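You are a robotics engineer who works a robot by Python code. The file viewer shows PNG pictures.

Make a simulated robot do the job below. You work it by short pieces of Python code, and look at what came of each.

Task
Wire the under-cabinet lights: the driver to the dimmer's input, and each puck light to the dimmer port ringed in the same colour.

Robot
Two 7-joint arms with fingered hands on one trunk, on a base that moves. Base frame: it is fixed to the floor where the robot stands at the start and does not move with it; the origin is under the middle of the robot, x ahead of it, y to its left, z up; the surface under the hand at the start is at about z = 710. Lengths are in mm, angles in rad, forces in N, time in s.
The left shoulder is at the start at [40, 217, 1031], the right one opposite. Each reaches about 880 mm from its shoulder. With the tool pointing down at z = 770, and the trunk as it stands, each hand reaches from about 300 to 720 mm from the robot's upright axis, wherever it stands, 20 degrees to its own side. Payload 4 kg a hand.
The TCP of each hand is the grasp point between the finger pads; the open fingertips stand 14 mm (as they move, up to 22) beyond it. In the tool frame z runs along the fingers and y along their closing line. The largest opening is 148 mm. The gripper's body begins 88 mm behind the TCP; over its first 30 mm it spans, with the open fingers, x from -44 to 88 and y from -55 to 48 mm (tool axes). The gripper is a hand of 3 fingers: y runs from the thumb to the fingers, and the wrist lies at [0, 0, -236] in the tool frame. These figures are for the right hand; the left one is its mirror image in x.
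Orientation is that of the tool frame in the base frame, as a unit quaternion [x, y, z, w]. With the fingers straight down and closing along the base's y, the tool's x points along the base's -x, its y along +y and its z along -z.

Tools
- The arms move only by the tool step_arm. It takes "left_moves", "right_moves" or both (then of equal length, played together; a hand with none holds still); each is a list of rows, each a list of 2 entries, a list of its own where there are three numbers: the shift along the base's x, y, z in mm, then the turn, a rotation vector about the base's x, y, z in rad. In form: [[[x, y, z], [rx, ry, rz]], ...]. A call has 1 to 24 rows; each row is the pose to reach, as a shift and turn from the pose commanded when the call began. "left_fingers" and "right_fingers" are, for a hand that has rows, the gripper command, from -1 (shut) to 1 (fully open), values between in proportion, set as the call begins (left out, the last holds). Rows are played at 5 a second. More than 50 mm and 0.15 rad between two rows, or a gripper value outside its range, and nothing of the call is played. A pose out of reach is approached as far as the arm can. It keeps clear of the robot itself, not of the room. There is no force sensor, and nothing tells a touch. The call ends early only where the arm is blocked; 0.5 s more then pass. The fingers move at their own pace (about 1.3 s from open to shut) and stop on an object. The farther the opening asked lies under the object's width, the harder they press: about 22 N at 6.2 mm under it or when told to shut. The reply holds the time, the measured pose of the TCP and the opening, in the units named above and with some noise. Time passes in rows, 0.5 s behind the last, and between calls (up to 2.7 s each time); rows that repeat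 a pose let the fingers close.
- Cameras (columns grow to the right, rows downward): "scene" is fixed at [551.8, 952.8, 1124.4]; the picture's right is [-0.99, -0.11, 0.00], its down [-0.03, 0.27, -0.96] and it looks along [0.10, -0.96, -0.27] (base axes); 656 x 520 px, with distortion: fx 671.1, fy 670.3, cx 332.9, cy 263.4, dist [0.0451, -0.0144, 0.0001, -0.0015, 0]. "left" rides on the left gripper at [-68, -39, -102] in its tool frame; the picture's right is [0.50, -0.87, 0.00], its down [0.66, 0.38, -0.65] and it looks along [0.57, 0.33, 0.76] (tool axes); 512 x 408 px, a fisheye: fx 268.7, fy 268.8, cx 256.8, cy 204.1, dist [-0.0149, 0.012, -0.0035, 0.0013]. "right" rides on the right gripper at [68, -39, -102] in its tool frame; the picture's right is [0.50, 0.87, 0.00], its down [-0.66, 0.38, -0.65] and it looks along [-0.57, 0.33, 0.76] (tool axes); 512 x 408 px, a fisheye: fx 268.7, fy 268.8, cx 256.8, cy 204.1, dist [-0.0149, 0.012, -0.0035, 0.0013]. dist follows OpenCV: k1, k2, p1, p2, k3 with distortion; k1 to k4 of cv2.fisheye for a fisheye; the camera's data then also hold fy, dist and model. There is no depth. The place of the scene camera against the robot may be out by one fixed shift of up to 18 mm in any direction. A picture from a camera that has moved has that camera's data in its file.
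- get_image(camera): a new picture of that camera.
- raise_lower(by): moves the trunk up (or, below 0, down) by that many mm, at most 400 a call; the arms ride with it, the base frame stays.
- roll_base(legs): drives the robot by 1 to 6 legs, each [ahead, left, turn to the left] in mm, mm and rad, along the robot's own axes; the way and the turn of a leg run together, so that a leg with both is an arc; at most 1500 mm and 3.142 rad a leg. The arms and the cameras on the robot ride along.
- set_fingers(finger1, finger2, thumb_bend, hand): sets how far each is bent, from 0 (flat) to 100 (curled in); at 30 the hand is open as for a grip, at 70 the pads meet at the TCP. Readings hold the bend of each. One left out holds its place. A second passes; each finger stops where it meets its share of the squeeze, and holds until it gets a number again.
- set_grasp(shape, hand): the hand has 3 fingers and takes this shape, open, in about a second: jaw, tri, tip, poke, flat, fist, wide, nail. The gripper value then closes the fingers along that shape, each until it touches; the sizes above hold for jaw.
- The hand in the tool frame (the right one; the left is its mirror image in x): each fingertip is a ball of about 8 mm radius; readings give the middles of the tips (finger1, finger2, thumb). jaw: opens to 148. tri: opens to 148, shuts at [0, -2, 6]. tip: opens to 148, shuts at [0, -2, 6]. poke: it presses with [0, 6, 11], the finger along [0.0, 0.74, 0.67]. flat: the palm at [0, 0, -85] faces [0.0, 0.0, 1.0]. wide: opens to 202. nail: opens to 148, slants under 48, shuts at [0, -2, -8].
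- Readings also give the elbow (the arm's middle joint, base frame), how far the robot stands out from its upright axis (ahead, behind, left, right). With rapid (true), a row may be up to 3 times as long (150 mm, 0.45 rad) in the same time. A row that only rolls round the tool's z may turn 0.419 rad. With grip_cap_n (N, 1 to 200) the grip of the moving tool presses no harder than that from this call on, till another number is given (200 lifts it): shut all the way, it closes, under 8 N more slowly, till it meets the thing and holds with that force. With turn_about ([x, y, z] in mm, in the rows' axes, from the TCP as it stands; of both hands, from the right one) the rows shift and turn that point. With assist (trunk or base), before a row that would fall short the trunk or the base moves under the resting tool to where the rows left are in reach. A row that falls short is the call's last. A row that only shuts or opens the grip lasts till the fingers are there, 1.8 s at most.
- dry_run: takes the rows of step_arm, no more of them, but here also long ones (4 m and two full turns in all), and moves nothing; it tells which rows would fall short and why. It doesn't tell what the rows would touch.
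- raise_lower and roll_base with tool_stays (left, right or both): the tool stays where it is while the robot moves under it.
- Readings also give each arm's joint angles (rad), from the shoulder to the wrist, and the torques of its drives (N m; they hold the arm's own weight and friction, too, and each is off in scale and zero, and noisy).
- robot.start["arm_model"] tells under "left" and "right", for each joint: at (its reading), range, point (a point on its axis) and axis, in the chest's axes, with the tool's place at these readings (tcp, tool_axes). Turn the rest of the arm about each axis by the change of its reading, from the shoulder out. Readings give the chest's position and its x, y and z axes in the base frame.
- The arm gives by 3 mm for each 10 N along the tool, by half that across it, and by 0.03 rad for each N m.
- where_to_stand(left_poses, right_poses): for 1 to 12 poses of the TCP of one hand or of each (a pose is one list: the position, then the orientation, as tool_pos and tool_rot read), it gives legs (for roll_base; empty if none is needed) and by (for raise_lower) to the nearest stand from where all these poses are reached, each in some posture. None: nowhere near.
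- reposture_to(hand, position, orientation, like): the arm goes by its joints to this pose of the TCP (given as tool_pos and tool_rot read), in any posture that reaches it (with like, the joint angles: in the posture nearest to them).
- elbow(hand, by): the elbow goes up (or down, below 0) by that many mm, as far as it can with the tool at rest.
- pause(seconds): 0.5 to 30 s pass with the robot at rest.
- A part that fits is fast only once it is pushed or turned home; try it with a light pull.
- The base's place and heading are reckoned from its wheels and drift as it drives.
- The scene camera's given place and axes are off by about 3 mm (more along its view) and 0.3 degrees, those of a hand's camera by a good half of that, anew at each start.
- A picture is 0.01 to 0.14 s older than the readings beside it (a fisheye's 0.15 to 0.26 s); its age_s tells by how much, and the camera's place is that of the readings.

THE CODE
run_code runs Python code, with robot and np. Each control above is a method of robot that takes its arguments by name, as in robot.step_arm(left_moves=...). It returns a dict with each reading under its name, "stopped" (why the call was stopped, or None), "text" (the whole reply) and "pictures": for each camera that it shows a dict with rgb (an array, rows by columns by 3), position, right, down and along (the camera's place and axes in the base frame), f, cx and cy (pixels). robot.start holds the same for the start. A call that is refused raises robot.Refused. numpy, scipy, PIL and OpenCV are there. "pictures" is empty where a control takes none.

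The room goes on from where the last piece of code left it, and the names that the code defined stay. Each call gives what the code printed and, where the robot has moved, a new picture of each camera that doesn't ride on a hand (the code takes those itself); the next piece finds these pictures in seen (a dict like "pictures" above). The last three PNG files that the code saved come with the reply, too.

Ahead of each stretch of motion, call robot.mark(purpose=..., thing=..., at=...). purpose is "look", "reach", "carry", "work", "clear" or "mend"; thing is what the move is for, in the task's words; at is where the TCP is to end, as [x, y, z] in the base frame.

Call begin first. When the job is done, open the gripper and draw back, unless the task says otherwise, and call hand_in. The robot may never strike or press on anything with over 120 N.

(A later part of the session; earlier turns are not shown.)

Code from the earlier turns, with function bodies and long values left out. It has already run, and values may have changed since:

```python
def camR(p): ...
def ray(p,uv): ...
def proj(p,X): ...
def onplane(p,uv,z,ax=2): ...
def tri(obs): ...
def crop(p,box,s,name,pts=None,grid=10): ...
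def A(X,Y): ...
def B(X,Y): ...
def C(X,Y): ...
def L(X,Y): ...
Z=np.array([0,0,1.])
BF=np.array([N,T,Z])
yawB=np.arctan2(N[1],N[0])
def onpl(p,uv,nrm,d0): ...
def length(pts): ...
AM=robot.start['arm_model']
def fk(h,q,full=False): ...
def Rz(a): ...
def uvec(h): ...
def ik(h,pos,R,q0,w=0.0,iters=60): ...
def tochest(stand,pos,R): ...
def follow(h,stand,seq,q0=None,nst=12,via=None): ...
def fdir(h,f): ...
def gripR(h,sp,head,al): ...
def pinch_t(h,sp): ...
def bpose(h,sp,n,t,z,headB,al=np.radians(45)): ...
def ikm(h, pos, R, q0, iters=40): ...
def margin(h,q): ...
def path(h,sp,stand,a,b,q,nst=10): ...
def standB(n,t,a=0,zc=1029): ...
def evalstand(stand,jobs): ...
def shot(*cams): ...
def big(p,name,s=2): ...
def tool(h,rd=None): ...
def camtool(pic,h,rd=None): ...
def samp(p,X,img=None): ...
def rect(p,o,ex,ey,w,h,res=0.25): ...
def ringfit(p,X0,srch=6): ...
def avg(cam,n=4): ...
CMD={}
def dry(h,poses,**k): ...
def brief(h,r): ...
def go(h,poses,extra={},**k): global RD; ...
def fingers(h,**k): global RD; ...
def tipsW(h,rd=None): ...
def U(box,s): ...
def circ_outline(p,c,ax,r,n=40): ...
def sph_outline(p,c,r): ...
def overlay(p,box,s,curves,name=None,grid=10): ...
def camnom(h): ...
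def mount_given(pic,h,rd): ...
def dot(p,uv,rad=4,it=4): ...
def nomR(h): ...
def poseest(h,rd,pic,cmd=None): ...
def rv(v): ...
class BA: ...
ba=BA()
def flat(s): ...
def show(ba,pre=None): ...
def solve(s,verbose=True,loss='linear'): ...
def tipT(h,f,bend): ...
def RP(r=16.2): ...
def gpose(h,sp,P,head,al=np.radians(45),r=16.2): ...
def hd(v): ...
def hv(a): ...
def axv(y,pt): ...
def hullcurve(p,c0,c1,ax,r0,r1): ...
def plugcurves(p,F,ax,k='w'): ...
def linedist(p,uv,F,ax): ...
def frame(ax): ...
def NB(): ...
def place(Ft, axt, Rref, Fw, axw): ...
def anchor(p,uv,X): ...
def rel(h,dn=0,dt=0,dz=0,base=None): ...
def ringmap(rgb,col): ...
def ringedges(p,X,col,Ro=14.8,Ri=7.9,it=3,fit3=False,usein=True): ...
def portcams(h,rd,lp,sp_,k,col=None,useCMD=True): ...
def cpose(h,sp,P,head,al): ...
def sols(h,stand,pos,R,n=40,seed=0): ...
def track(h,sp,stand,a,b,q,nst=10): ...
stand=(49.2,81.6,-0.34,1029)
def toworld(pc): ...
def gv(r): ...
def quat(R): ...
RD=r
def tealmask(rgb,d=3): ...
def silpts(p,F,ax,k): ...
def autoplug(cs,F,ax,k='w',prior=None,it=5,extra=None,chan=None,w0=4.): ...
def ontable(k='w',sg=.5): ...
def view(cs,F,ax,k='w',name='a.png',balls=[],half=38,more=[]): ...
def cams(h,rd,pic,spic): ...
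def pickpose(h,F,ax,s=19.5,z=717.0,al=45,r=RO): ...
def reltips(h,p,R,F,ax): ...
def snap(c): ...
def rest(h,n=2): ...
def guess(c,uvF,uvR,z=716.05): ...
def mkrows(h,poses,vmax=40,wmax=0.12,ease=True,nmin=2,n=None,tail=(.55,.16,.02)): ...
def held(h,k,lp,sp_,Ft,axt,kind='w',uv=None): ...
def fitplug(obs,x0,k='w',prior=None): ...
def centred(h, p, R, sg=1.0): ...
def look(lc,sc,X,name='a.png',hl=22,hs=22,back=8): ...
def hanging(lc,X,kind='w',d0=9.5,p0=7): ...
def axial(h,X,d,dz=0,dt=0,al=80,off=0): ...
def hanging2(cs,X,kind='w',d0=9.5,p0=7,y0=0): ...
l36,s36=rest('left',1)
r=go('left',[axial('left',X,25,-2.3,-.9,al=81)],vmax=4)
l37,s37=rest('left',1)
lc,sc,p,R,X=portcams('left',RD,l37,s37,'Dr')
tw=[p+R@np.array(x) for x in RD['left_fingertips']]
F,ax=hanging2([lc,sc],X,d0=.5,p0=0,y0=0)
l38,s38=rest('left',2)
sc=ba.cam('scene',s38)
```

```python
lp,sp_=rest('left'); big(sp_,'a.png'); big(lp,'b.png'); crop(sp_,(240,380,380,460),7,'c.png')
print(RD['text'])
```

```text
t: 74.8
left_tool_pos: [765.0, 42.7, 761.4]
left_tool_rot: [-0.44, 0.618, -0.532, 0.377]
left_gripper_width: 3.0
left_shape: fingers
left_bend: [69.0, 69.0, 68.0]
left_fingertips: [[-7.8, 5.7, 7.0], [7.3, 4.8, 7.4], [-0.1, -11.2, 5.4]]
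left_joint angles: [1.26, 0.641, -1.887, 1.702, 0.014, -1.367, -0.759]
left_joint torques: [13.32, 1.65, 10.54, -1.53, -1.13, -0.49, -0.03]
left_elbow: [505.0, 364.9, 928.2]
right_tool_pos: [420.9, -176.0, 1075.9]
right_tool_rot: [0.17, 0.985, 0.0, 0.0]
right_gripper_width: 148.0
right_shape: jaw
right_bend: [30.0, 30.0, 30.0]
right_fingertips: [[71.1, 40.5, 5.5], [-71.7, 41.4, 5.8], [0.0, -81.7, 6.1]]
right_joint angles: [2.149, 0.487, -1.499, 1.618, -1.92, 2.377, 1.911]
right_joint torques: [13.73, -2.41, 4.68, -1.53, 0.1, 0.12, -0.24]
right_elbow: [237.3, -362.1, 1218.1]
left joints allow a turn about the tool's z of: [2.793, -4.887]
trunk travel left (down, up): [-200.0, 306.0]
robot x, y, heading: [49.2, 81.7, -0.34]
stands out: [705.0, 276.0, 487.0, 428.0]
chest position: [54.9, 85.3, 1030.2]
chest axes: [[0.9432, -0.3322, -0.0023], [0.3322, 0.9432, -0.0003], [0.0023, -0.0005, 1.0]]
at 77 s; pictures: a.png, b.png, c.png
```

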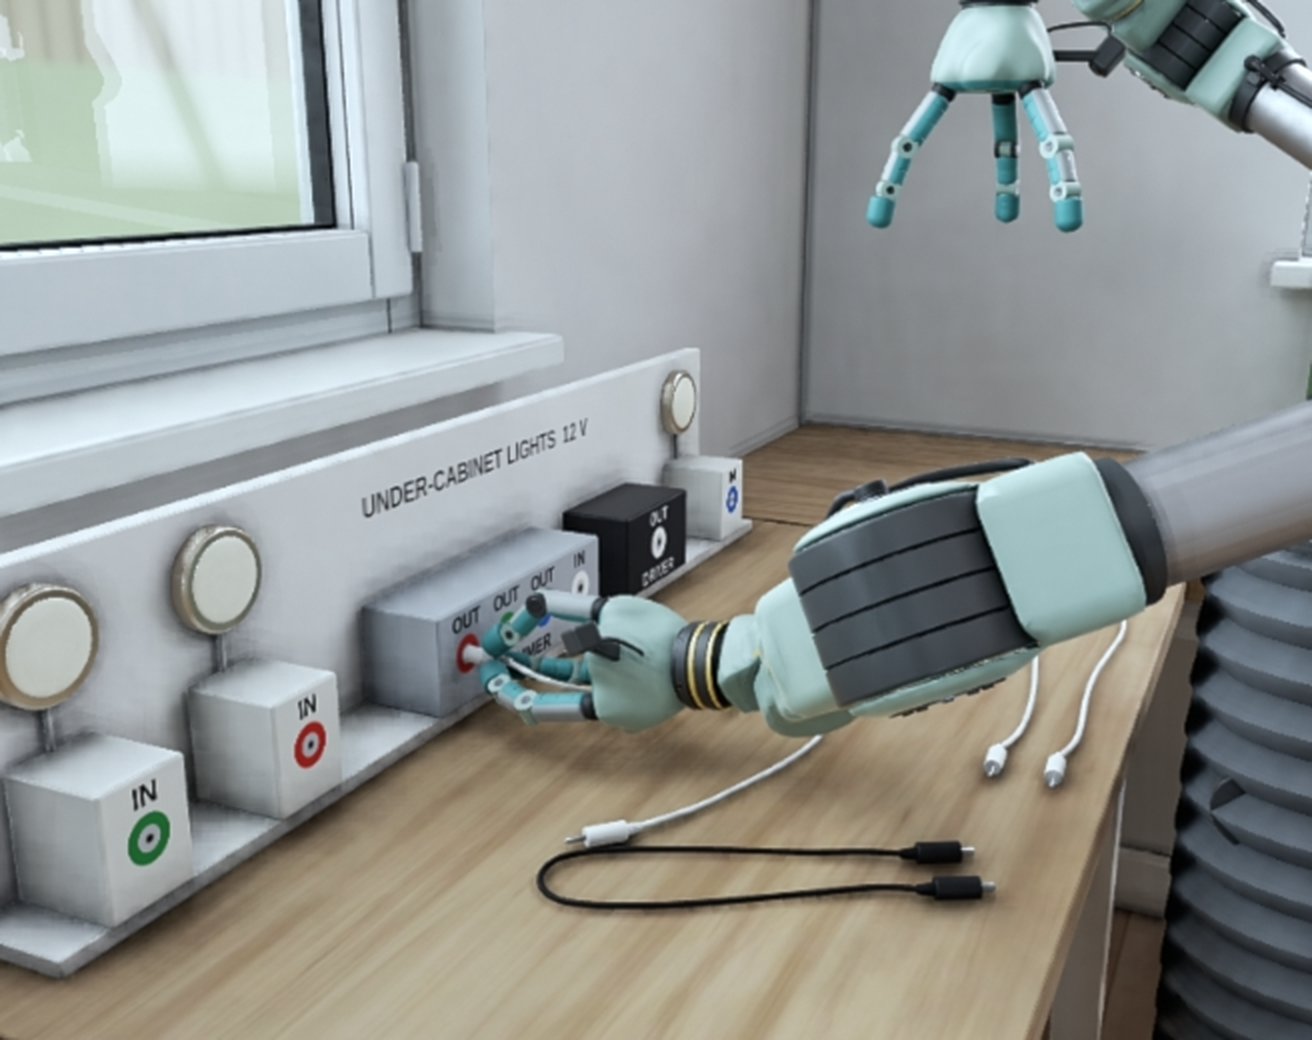

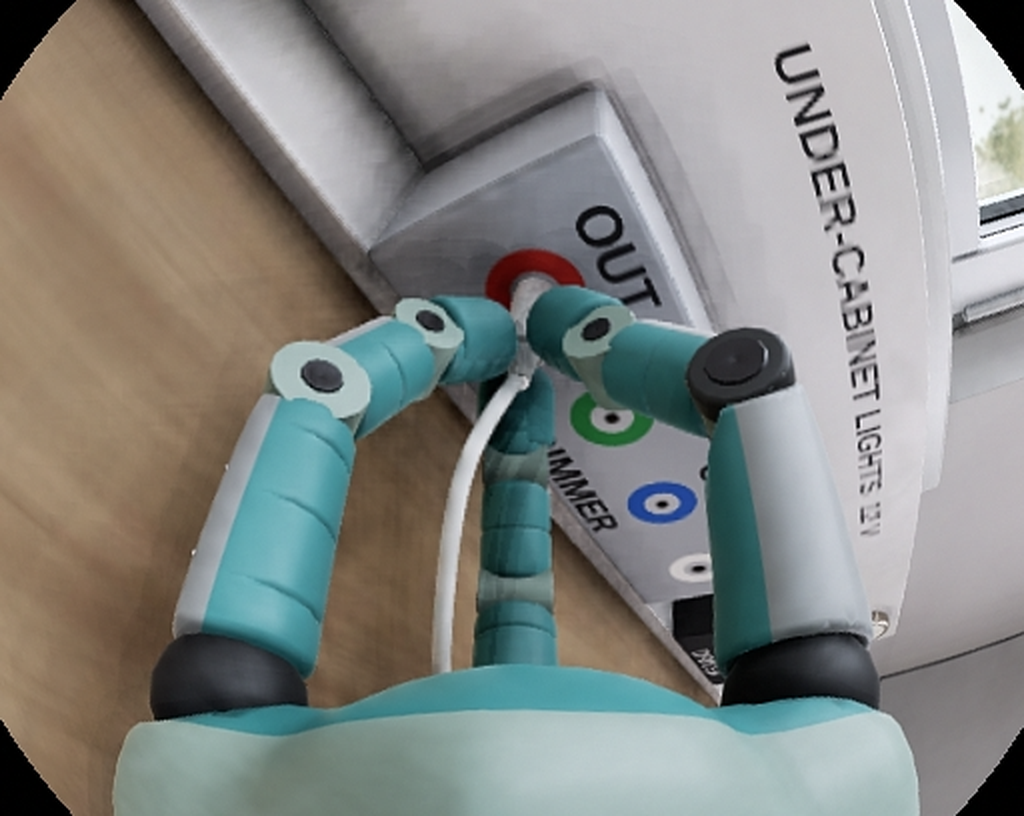

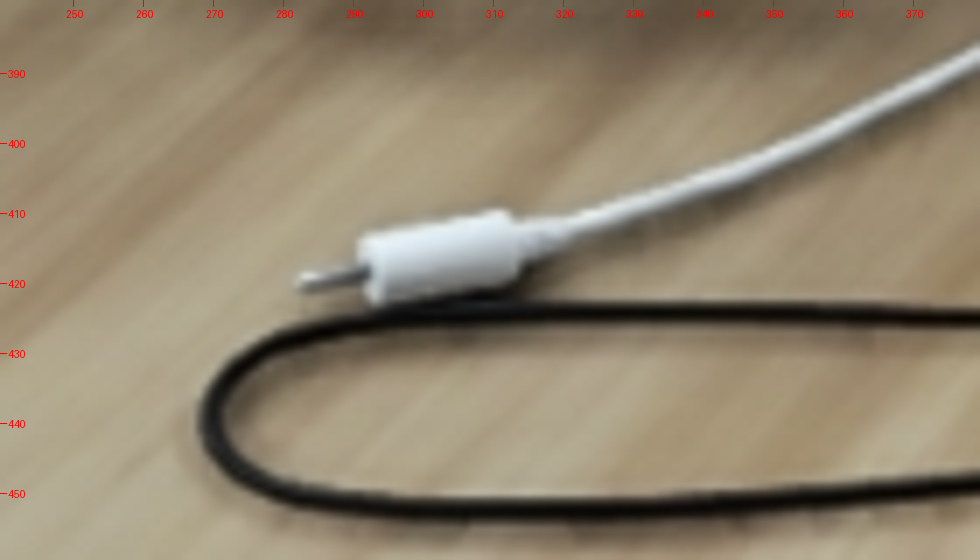

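```python
sc=ba.cam('scene',sp_)
F,ax=guess(sc,(292,418),(313,414))
F,ax=autoplug([sc],F,ax,prior=ontable())
FM2,axM2=F,ax
for uv in [(270,440),(275,430),(285,426),(300,424.3),(320,424),(340,424),(370,425)]:
    P=onplane(sc,uv,712.3); print(uv,(BF@P).round(1),(frame(ax).T@(P-F)).round(1))
for uv in [(322,412.5),(340,406),(360,397),(378,388),(400,374)]:
    P=onplane(sc,uv,712.3); print(uv,(BF@P).round(1),(frame(ax).T@(P-F)).round(1))
view([sc],F,ax)
```

```text
F [572.85 426.82 716.09] yawB 46.1 pitch -0.0 sd [0.42 1.13 0.5 ] [2.91 0.57] n [30] rms 0.27
(270, 440) [574.6 476.7 712.3] [37.1 33.3 -3.8]
(275, 430) [580.9 454.5 712.3] [25.5 13.4 -3.8]
(285, 426) [574.8 441.2 712.3] [11.7  8.6 -3.8]
(300, 424.3) [560.4 429.8 712.3] [-6.5 11.  -3.8]
(320, 424) [538.8 418.7 712.3] [-29.4  18.9  -3.8]
(340, 424) [517.  408.2 712.3] [-52.2  27.3  -3.8]
(370, 425) [483.2 394.6 712.3] [-85.4  42.2  -3.8]
(322, 412.5) [549.5 391.9 712.3] [-41.3  -7.4  -3.8]
(340, 406) [536.4 366.6 712.3] [-68.7 -15.5  -3.8]
(360, 397) [523.2 332.6 712.3] [-102.3  -29.5   -3.9]
(378, 388) [511.7 297.8 712.3] [-135.4  -45.4   -3.9]
(400, 374) [500.1 243.2 712.3] [-182.8  -74.9   -3.9]
box (269, 386, 329, 446) 12
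at 77 s; pictures: a.png
```

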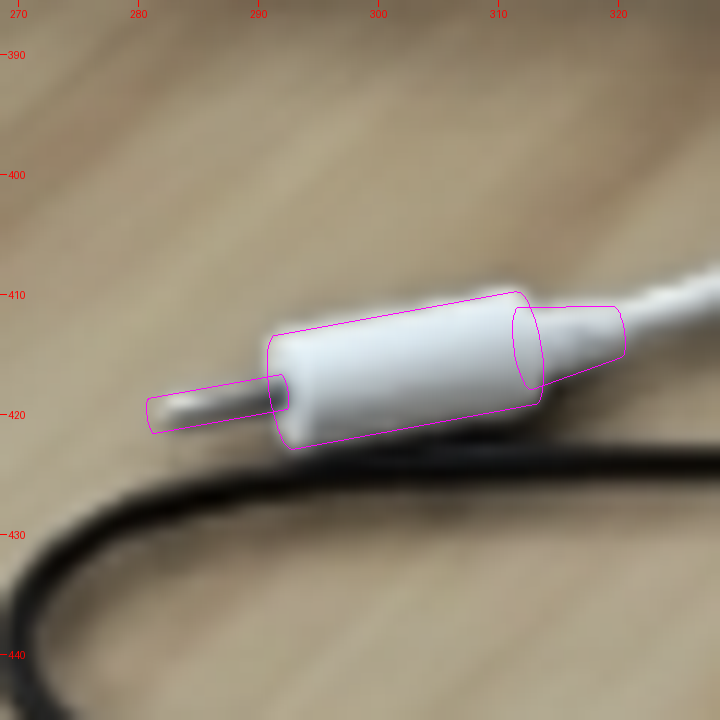

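```python
print(np.array(AM['left']['range']), np.array(AM['right']['range']), stand)
q0=np.array(RD['left_joint angles'])
def path(h,pts,q,st=None,nst=12,verbose=True):
    st=st or stand; ok=True; mm=9
    for a,b in zip(pts[:-1],pts[1:]):
        for s in np.linspace(0,1,nst+1)[1:]:
            v=np.array(a)*(1-s)+np.array(b)*s
            pc,Rc=tochest(st,*bpose(h,'thumb',*v[:4],al=np.radians(v[4]))); q,o=ikm(h,pc,Rc,q,60); ok&=o; mm=min(mm,margin(h,q))
        if verbose: print(b,ok,q.round(2),round(mm,2), (BF@toworld(fk(h,q,True)[2][3])).round())
    return q,ok
for zc in (1030,1130,1230):
    st=(stand[0],stand[1],stand[2],zc)
    print('zc',zc)
    q,ok=path('left',[(720,293,762,0,81),(680,293,800,0,45),(500,330,800,-70,40),(380,355,770,-150,45),(380,355,717,-150,45),(380,355,800,-150,45),(500,300,850,-70,45),(700,122,762,0,45)],q0,st)
```

```text
[[-1.15  2.97]
 [-0.4   2.57]
 [-2.57  2.57]
 [ 0.03  2.51]
 [-2.86  2.86]
 [-2.86  2.86]
 [-3.    3.  ]] [[-1.15  2.97]
 [-0.4   2.57]
 [-2.57  2.57]
 [ 0.03  2.51]
 [-2.86  2.86]
 [-2.86  2.86]
 [-3.    3.  ]] (49.2, 81.6, -0.34, 1029)
zc 1030
(680, 293, 800, 0, 45) True [ 1.72  0.66 -1.99  1.78  1.11 -1.16 -1.35] 0.58 [ 365.  511. 1066.]
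(500, 330, 800, -70, 40) True [ 0.58  0.56  0.02  1.93  2.33 -2.5  -2.74] 0.07 [257. 503. 789.]
(380, 355, 770, -150, 45) False [ 0.84  0.87 -0.65  1.66  2.83 -2.83 -2.97] 0.03 [262. 577. 883.]
(380, 355, 717, -150, 45) False [ 0.72  0.79 -0.61  1.59  2.83 -2.83 -2.97] 0.03 [258. 555. 843.]
(380, 355, 800, -150, 45) False [ 0.93  0.93 -0.7   1.68  2.83 -2.83 -2.97] 0.03 [264. 589. 909.]
(500, 300, 850, -70, 45) False [ 0.67  0.55 -0.    1.98  2.37 -2.45 -2.64] 0.03 [279. 499. 805.]
(700, 122, 762, 0, 45) False [ 0.9   0.05 -0.76  1.48  0.71 -1.86 -1.8 ] 0.03 [362. 307. 821.]
zc 1130
(680, 293, 800, 0, 45) True [ 1.54  0.61 -2.04  1.67  0.85 -1.06 -1.24] 0.52 [ 375.  496. 1007.]
(500, 330, 800, -70, 40) False [ 0.41  0.31  0.22  1.84  2.15 -2.67 -2.95] 0.03 [227. 427. 726.]
(380, 355, 770, -150, 45) False [ 0.65  0.71 -0.6   1.49  2.83 -2.83 -2.97] 0.03 [257. 533. 816.]
(380, 355, 717, -150, 45) False [ 0.62  0.61 -0.6   1.33  2.83 -2.83 -2.97] 0.03 [261. 505. 794.]
(380, 355, 800, -150, 45) False [ 0.69  0.76 -0.61  1.56  2.83 -2.83 -2.97] 0.03 [257. 547. 833.]
(500, 300, 850, -70, 45) False [ 0.46  0.34  0.17  1.93  2.23 -2.61 -2.83] 0.03 [240. 434. 736.]
(700, 122, 762, 0, 45) False [ 0.77  0.05 -0.79  1.33  0.47 -1.54 -1.9 ] 0.03 [331. 305. 783.]
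zc 1230
(680, 293, 800, 0, 45) True [ 1.32  0.54 -2.04  1.47  0.62 -0.93 -1.17] 0.52 [376. 472. 938.]
(500, 330, 800, -70, 40) True [ 1.34  0.99 -2.07  1.65 -1.06  0.44 -1.27] 0.12 [276. 599. 966.]
(380, 355, 770, -150, 45) True [ 1.2   0.75 -1.93  1.26 -1.46  1.65 -2.82] 0.12 [326. 536. 918.]
(380, 355, 717, -150, 45) True [ 1.07  0.66 -1.88  1.06 -1.49  1.65 -2.93] 0.08 [326. 510. 877.]
(380, 355, 800, -150, 45) True [ 1.22  0.8  -1.86  1.35 -1.53  1.72 -2.78] 0.08 [318. 550. 929.]
(500, 300, 850, -70, 45) True [ 1.08  1.06 -1.58  1.77 -1.45  0.64 -1.04] 0.08 [241. 614. 935.]
(700, 122, 762, 0, 45) False [ 1.33  0.01 -2.3   1.05 -2.78  0.88  1.69] 0.03 [411. 289. 924.]
at 77 s; pictures: none, as the robot has not moved
```

```python
print(np.array(AM['left']['axis']).round(2)); 
for zc in (1030,1130,1230):
    st=(stand[0],stand[1],stand[2],zc)
    print('zc',zc)
    q,ok=path('left',[(720,293,762,0,81),(680,293,800,0,45),(560,330,800,90,35),(380,355,770,210,45),(380,355,717,210,45),(380,355,800,210,45),(560,300,850,90,45),(700,122,762,0,45)],q0,st)
rng=np.random.default_rng(0)
rg=np.array(AM['left']['range'])
for zc in (1030,1230):
  st=(stand[0],stand[1],stand[2],zc); sols=[]
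  for i in range(80):
    pc,Rc=tochest(st,*bpose('left','thumb',380,355,717,-150.7)); q,o=ikm('left',pc,Rc,rng.uniform(rg[:,0],rg[:,1]),120)
    if o and not any(np.abs(q-s).max()<.5 for s in sols): sols.append(q); print(zc,q.round(2),round(margin('left',q),2))
```

```text
[[ 0.   -1.   -0.  ]
 [-0.46 -0.    0.89]
 [-0.65 -0.68 -0.34]
 [ 0.47 -0.01 -0.88]
 [-0.3   0.94 -0.17]
 [ 0.42  0.76  0.5 ]
 [-0.01 -0.    1.  ]]
zc 1030
(680, 293, 800, 0, 45) True [ 1.72  0.66 -1.99  1.78  1.11 -1.16 -1.35] 0.58 [ 365.  511. 1066.]
(560, 330, 800, 90, 35) True [ 1.8   0.35 -2.06  1.51  2.28 -2.14  0.26] 0.5 [ 406.  410. 1099.]
(380, 355, 770, 210, 45) False [ 1.5   0.95 -1.75  1.64  2.83 -2.02  1.84] 0.03 [ 297.  589. 1010.]
(380, 355, 717, 210, 45) False [ 1.29  0.93 -1.59  1.58  2.8  -2.03  1.82] 0.03 [295. 583. 963.]
(380, 355, 800, 210, 45) False [ 1.65  0.95 -1.87  1.65  2.83 -2.02  1.83] 0.03 [ 297.  589. 1042.]
(560, 300, 850, 90, 45) False [ 1.87  0.18 -2.11  1.43  2.5  -2.37  0.42] 0.03 [ 412.  350. 1125.]
(700, 122, 762, 0, 45) False [ 1.38  0.26 -1.59  1.48  1.07 -1.52 -1.32] 0.03 [415. 373. 964.]
zc 1130
(680, 293, 800, 0, 45) True [ 1.54  0.61 -2.04  1.67  0.85 -1.06 -1.24] 0.52 [ 375.  496. 1007.]
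(560, 330, 800, 90, 35) True [ 1.59  0.33 -2.06  1.43  2.06 -2.03  0.23] 0.51 [ 415.  403. 1025.]
(380, 355, 770, 210, 45) True [ 1.16  0.89 -1.53  1.51  2.7  -2.    1.75] 0.09 [294. 574. 931.]
(380, 355, 717, 210, 45) True [ 1.    0.83 -1.4   1.39  2.6  -2.02  1.7 ] 0.09 [290. 558. 889.]
(380, 355, 800, 210, 45) True [ 1.16  0.91 -1.43  1.56  2.76 -2.11  1.88] 0.09 [290. 579. 935.]
(560, 300, 850, 90, 45) False [ 1.62  0.19 -2.03  1.37  2.29 -2.37  0.47] 0.03 [ 424.  353. 1037.]
(700, 122, 762, 0, 45) False [ 1.31  0.2  -1.8   1.33  0.89 -1.27 -1.24] 0.03 [411. 354. 932.]
zc 1230
(680, 293, 800, 0, 45) True [ 1.32  0.54 -2.04  1.47  0.62 -0.93 -1.17] 0.52 [376. 472. 938.]
(560, 330, 800, 90, 35) True [ 1.27  0.31 -1.83  1.24  1.79 -2.07  0.18] 0.52 [400. 394. 919.]
(380, 355, 770, 210, 45) True [ 0.89  0.76 -1.32  1.26  2.51 -2.03  1.62] 0.34 [287. 539. 856.]
(380, 355, 717, 210, 45) True [ 0.8   0.66 -1.26  1.06  2.4  -2.02  1.49] 0.34 [287. 511. 824.]
(380, 355, 800, 210, 45) True [ 0.9   0.8  -1.28  1.35  2.55 -2.09  1.72] 0.31 [284. 550. 867.]
(560, 300, 850, 90, 45) True [ 1.35  0.17 -1.92  1.2   2.02 -2.34  0.41] 0.19 [415. 343. 943.]
(700, 122, 762, 0, 45) True [ 1.21  0.09 -2.    1.05  0.74 -0.99 -1.18] 0.19 [399. 313. 889.]
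1030 [ 1.54  0.89 -1.99  1.58 -1.43  1.8  -2.69] 0.31
1030 [ 1.69 -0.27  2.24  1.58 -1.56 -1.93  0.07] 0.13
1030 [ 1.23  0.92 -1.49  1.58 -1.77  2.1  -2.7 ] 0.3
1030 [ 1.21  0.92 -1.47  1.58  2.8  -2.12  1.89] 0.06
1030 [ 1.68 -0.28  2.22  1.58  0.33  1.95  1.95] 0.12
1230 [ 0.99 -0.23  1.68  1.06  0.82  2.3   1.89] 0.17
1230 [ 1.    0.67 -1.71  1.06 -1.65  1.75 -2.94] 0.07
1230 [ 0.82  0.66 -1.32  1.06  2.42 -1.99  1.46] 0.44
1230 [ 1.19 -0.16  2.17  1.06 -1.29 -1.88  0.22] 0.24
1230 [ 0.99 -0.23  1.68  1.06 -0.64 -2.3   0.43] 0.17
at 77 s; pictures: none, as the robot has not moved
```

```python
h='left'; X=ba.point('Dr')
hov=pickpose(h,FM2,axM2,s=20,z=760,r=19)
poses=[axial(h,X,36,-1.5,-.7,al=81),axial(h,X,62,14,2,al=70),cpose(h,'thumb',BF.T@np.array([635,335,800]),yawB+np.radians(18),52),hov]
r=dry(h,poses,vmax=[9,25,40,40],wmax=.13)
if 'short' not in r['text'] or 'no row' in r['text'].lower():
    pass
```

```text
14 every row is in reach
left fingertips at the last pose, as now bent (base frame): [[663.0, 211.0, 764.0], [674.0, 195.0, 762.0], [677.0, 211.0, 775.0]]
at 77 s; pictures: scene
```

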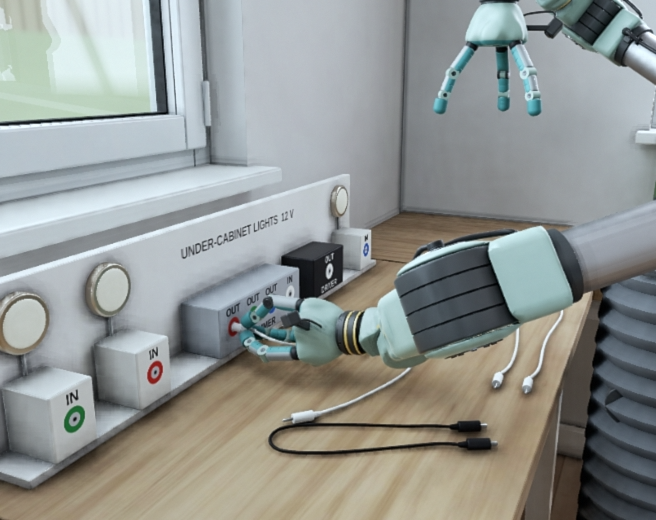

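```python
robot.mark(purpose='reach',thing="free plug of the red puck light's lead",at=hov[0].round().tolist())
r=go(h,poses,vmax=[9,25,40,40],wmax=.13,extra=dict(left_fingers=gv(19)))
lp,sp_=rest(h); lc,sc,p,R=cams(h,RD,lp,sp_)
big(sp_,'b.png'); big(lp,'c.png')
F,ax=autoplug([lc,sc],FM2,axM2,prior=ontable()); view([lc,sc],F,ax)
```

```text
left stopped None pos [665.1 205.7 771.7] err(n,t,z) [-1.16  0.04  0.74] roterr [-1.07  0.03 -2.62] q [1.562, 0.763, -1.871, 2.059, 1.513, -2.169, -0.229] bend [64.0, 64.0, 65.0]
F [573.25 426.32 716.05] yawB 45.5 pitch -0.1 sd [0.36 0.57 0.28] [1.76 0.55] n [5, 30] rms 0.28
box (156, 108, 268, 220) 6
box (269, 386, 329, 446) 12
at 80 s; pictures: scene, b.png, c.png, a.png
```

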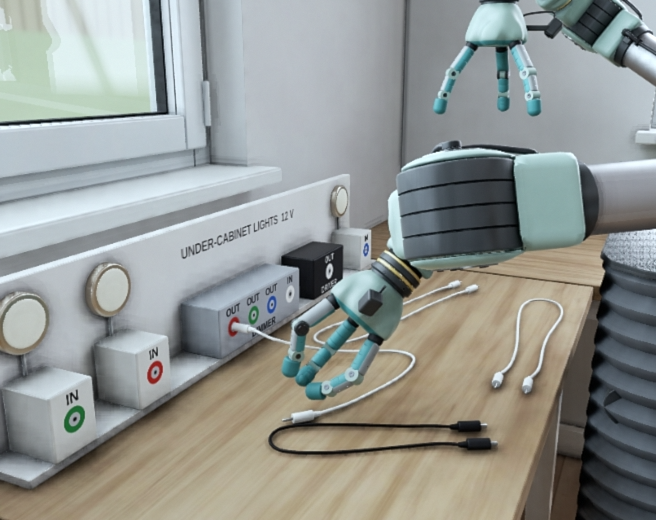

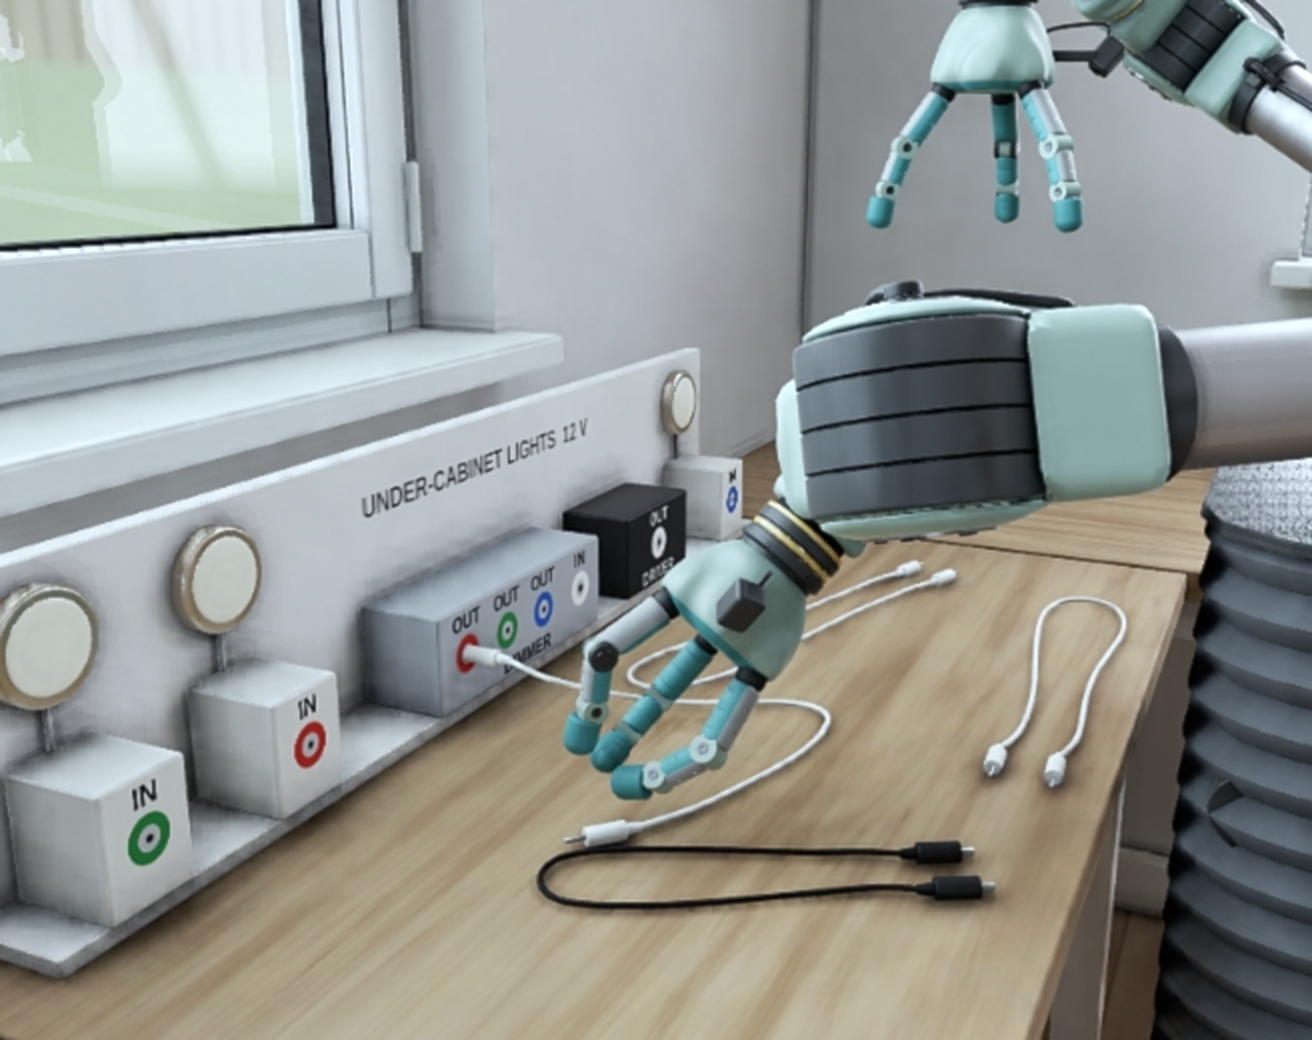

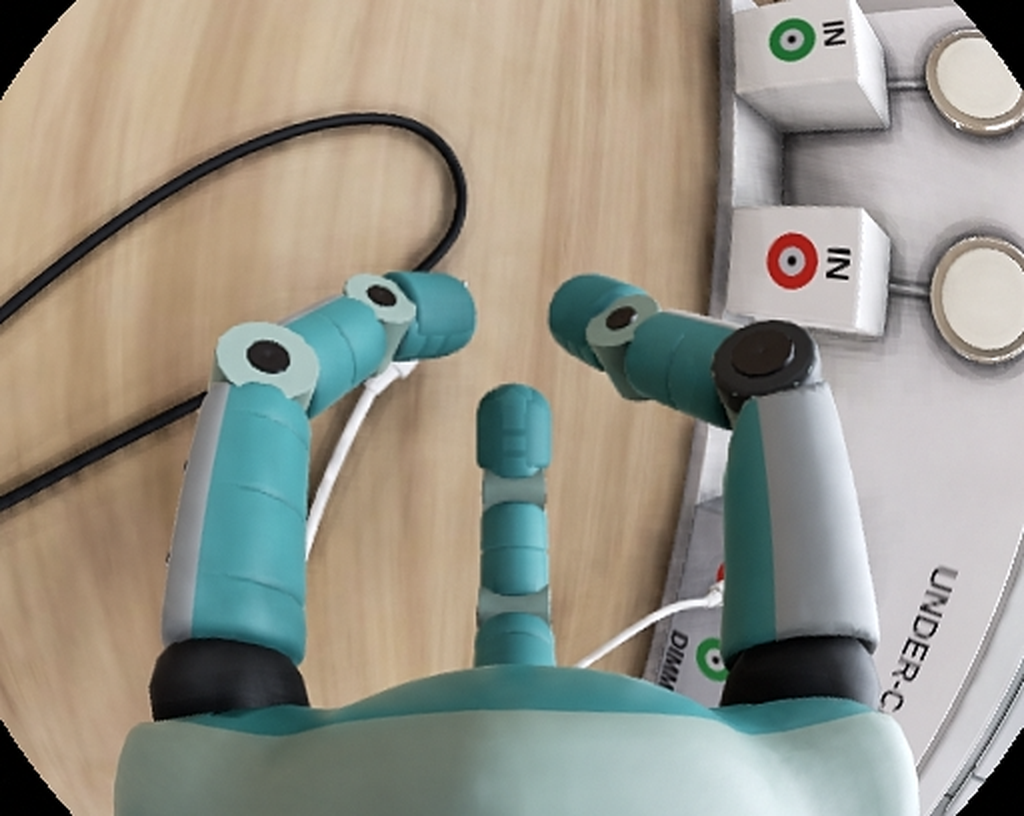

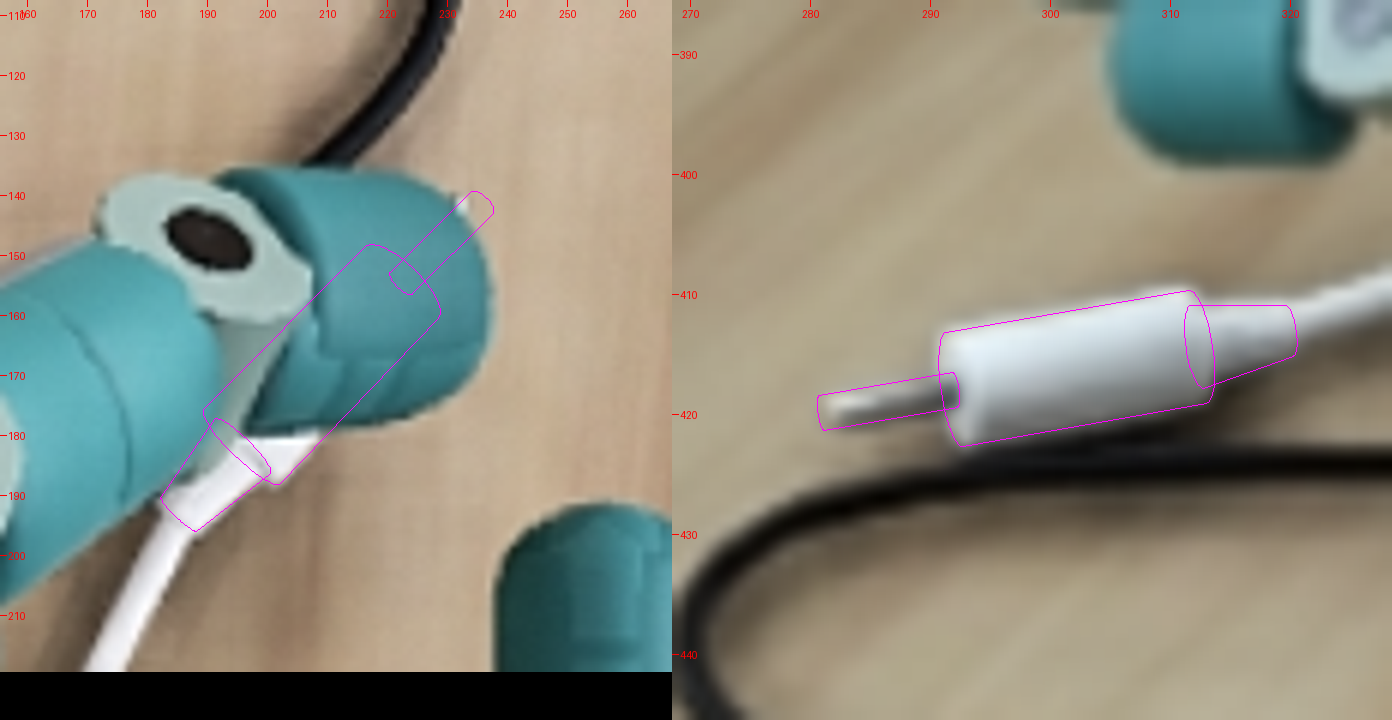

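```python
F,ax=autoplug([lc,sc],F,ax,prior=ontable(),extra=lambda y:np.array([linedist(lc,(232.3,141.3),y[:3],axv(*y[3:]))/.6]))
FM2,axM2=F,ax; lf=frame(ax)[:,1]
pp=lambda off,z: pickpose(h,F-lf*off,ax,s=20,z=z,r=19)
poses=[pp(0,727),pp(4.5,722.5),pp(8.5,719.5),pp(9,716.6)]
robot.mark(purpose='reach',thing="free plug of the red puck light's lead",at=poses[-1][0].round().tolist())
r=go(h,poses,vmax=[20,6,5,4])
lp,sp_=rest(h); lc,sc,p,R=cams(h,RD,lp,sp_)
F2_,ax2_=autoplug([lc,sc],F-lf*6,ax,prior=ontable()); tw=reltips(h,p,R,F2_,ax2_); view([lc,sc],F2_,ax2_,balls=tw)
```

```text
F [572.7  426.73 716.11] yawB 47.4 pitch 0.0 sd [0.32 0.49 0.28] [1.51 0.54] n [5, 30] rms 0.4
left stopped None pos [669.8 196.1 728.7] err(n,t,z) [-0.31 -1.01  1.14] roterr [1.98 4.78 3.51] q [1.473, 0.707, -1.885, 1.967, 1.429, -2.124, -0.213] bend [64.0, 65.0, 65.0]
F [582.79 418.68 715.94] yawB 39.9 pitch -0.1 sd [0.23 0.29 0.32] [1.27 0.58] n [20, 14] rms 0.88
tips rel [[-23.6, 17.9, 2.1], [-19.9, -15.2, 2.6], [-2.9, 3.7, 20.9]]
box (186, 101, 324, 239) 5
box (267, 383, 325, 441) 12
at 82 s; pictures: scene, a.png
```

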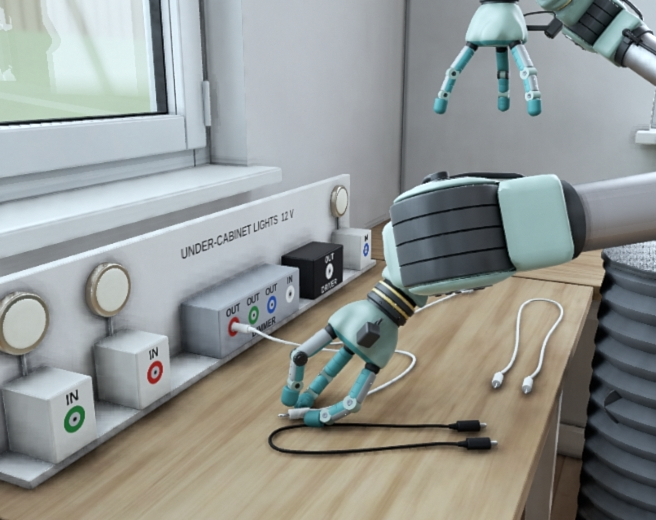

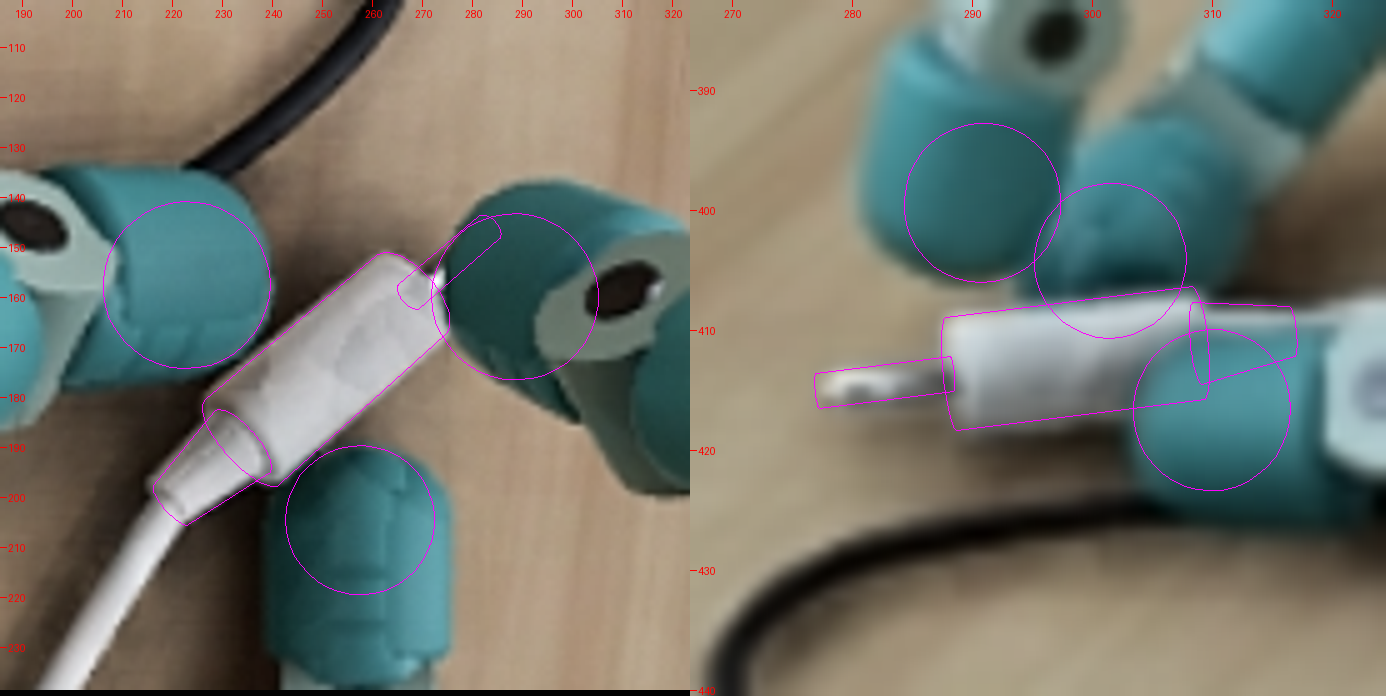

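```python
r=fingers(h,finger1=68,finger2=68,thumb_bend=65)
lp,sp_=rest(h); lc,sc,p,R=cams(h,RD,lp,sp_)
F,ax=autoplug([lc,sc],F2_,hv(hd(ax2_)+.08),prior=ontable(sg=1)); tw=reltips(h,p,R,F,ax); view([lc,sc],F,ax,balls=[])
Ft=R.T@(F-p); axt=R.T@ax; print(Ft,axt)
```

```text
[67.0, 66.0, 65.0] [[-11.3, 6.9, 6.5], [12.4, 7.1, 7.5], [-0.7, -18.3, 5.9]] None
F [582.74 421.04 715.79] yawB 41.9 pitch 0.0 sd [0.32 0.42 0.4 ] [2.52 0.57] n [10, 13] rms 0.58
tips rel [[-21.3, 11.3, 2.8], [-18.4, -12.3, 2.0], [-2.9, 2.4, 21.1]]
box (185, 98, 323, 236) 5
box (266, 384, 324, 442) 12
[ 1.96 -5.28 22.69] [ 0.1 -0.7  0.7]
at 83 s; pictures: scene, a.png
```

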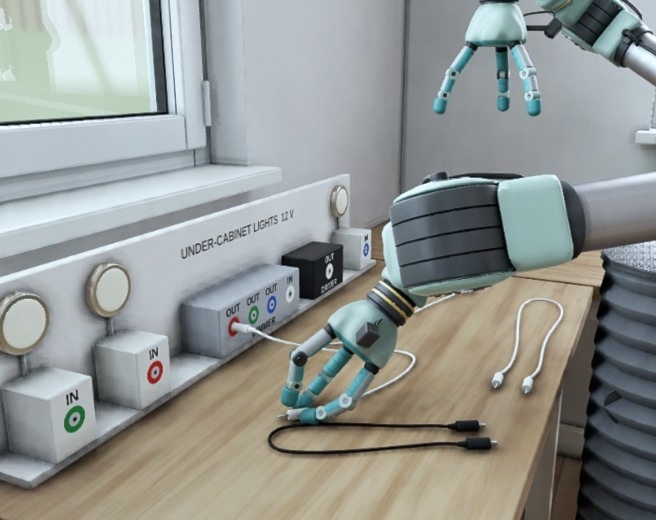

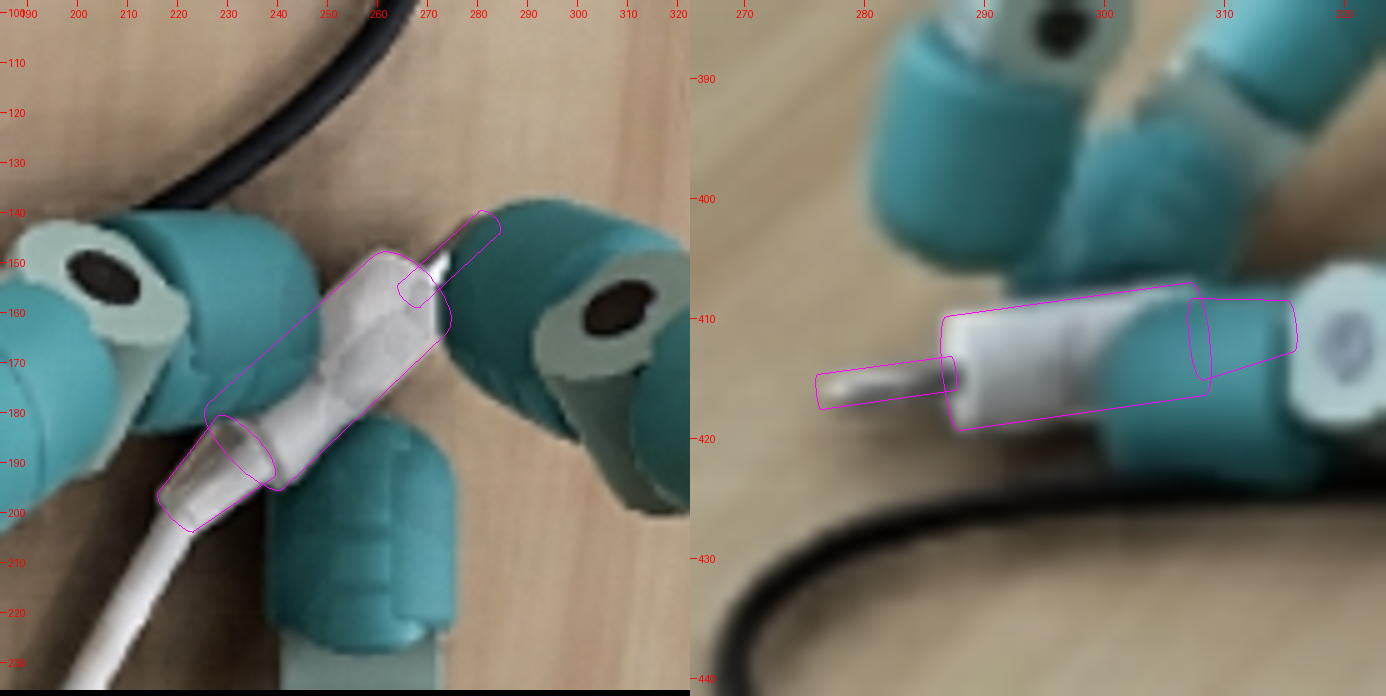

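```python
k='Pr'; X=ba.point(k); axt0=np.array([.06,-.706,.706]); Ft0=np.array([1.5,-5.2,22.7])
pre=place(Ft0,axt0,CMD[h][1],X-NB()*(14+10),NB())
p0,R0=CMD[h]
mid=place(Ft0,axt0,R0,X-NB()*75+Z*2-np.cross(Z,NB())*8,hv(hd(NB())+np.radians(10)))
poses=[(p0+Z*10,R0),(p0+Z*28+ax*10,R0),mid,pre]
robot.mark(purpose='carry',thing="plug to the red puck light's port",at=pre[0].round().tolist())
r=go(h,poses,vmax=[8,15,25,18],wmax=.1)
lp,sp_=rest(h)
lc,sc,p,R,X,F,ax=held(h,k,lp,sp_,Ft0,axt0)
```

```text
left stopped None pos [815.7 213.8 774.1] err(n,t,z) [-0.96  0.89 -0.2 ] roterr [-1.46  1.58 -0.78] q [1.513, 0.96, -1.759, 1.59, 1.096, -0.942, -1.841] bend [68.0, 67.0, 65.0]
ring [292.48 132.43] [14.57  7.5 ] 85 0.07
cam shift [ 0.16  0.48 -0.14]
F [720.11 471.52 763.95] yawB 0.8 pitch 1.4 sd [1.04 1.39 1.85] [4.66 5.15] n [7] rms 0.54
tips rel [[-19.7, 12.3, 3.9], [-18.6, -10.7, 1.7], [-2.9, 2.3, 19.4]]
tip-port [-9.61  1.09  2.35]
box (184, 94, 330, 240) 5
box (146, 345, 206, 405) 12
at 87 s; pictures: scene, a.png
```

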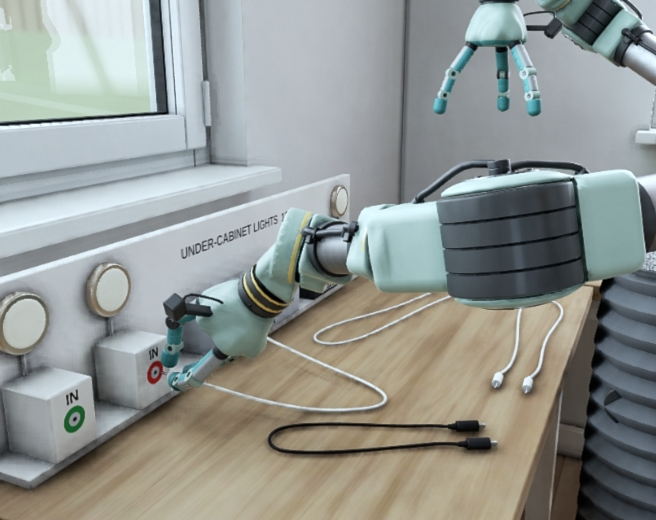

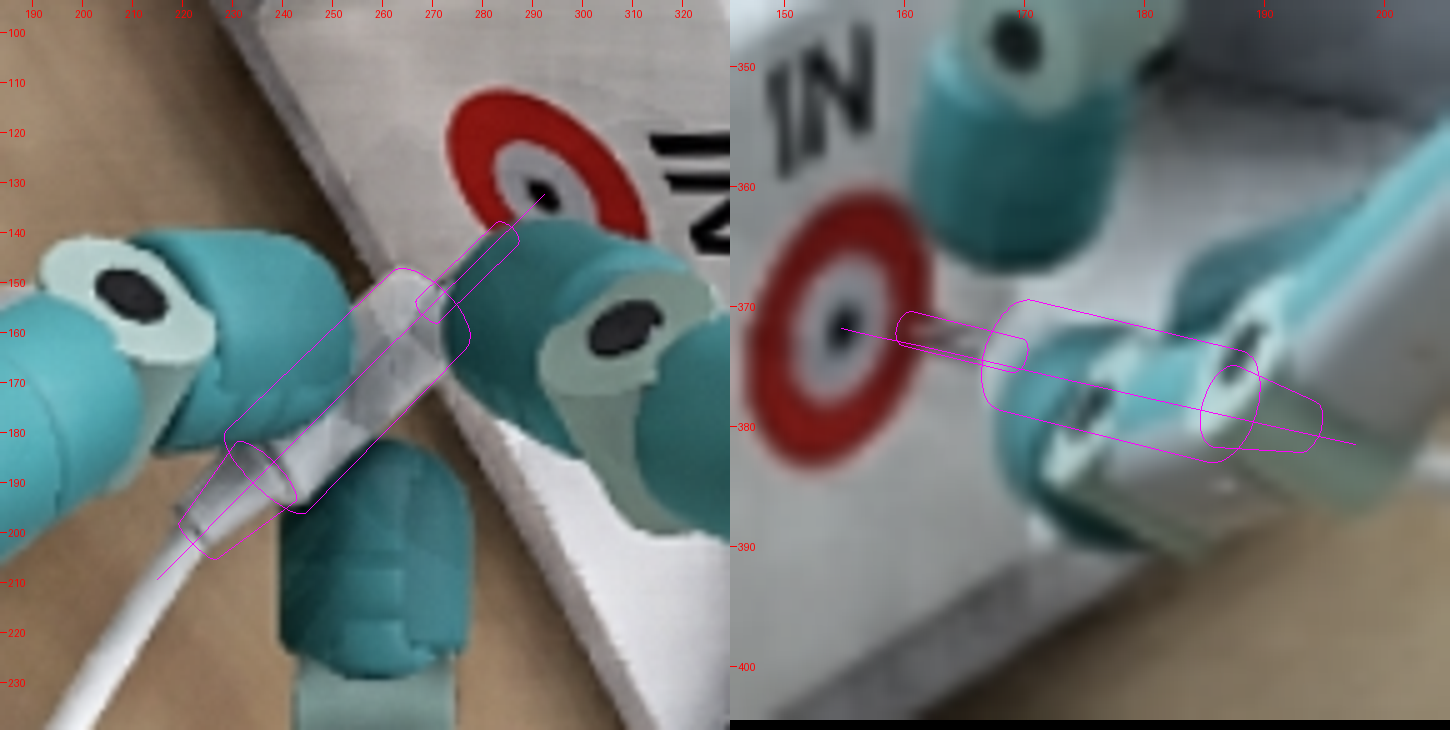

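```python
lp2=avg(h,4); sp2=avg('scene',6)
def enh(p,lo,hi):
    q=dict(p); q['rgb']=np.clip((p['rgb'].astype(float)-lo)/(hi-lo)*255,0,255).astype(np.uint8); return q
crop(enh(lp2,60,230),(210,120,305,215),10,'a.png',grid=5); crop(enh(sp2,50,220),(145,355,205,395),18,'b.png',grid=5)
```

```text
at 87 s; pictures: a.png, b.png
```

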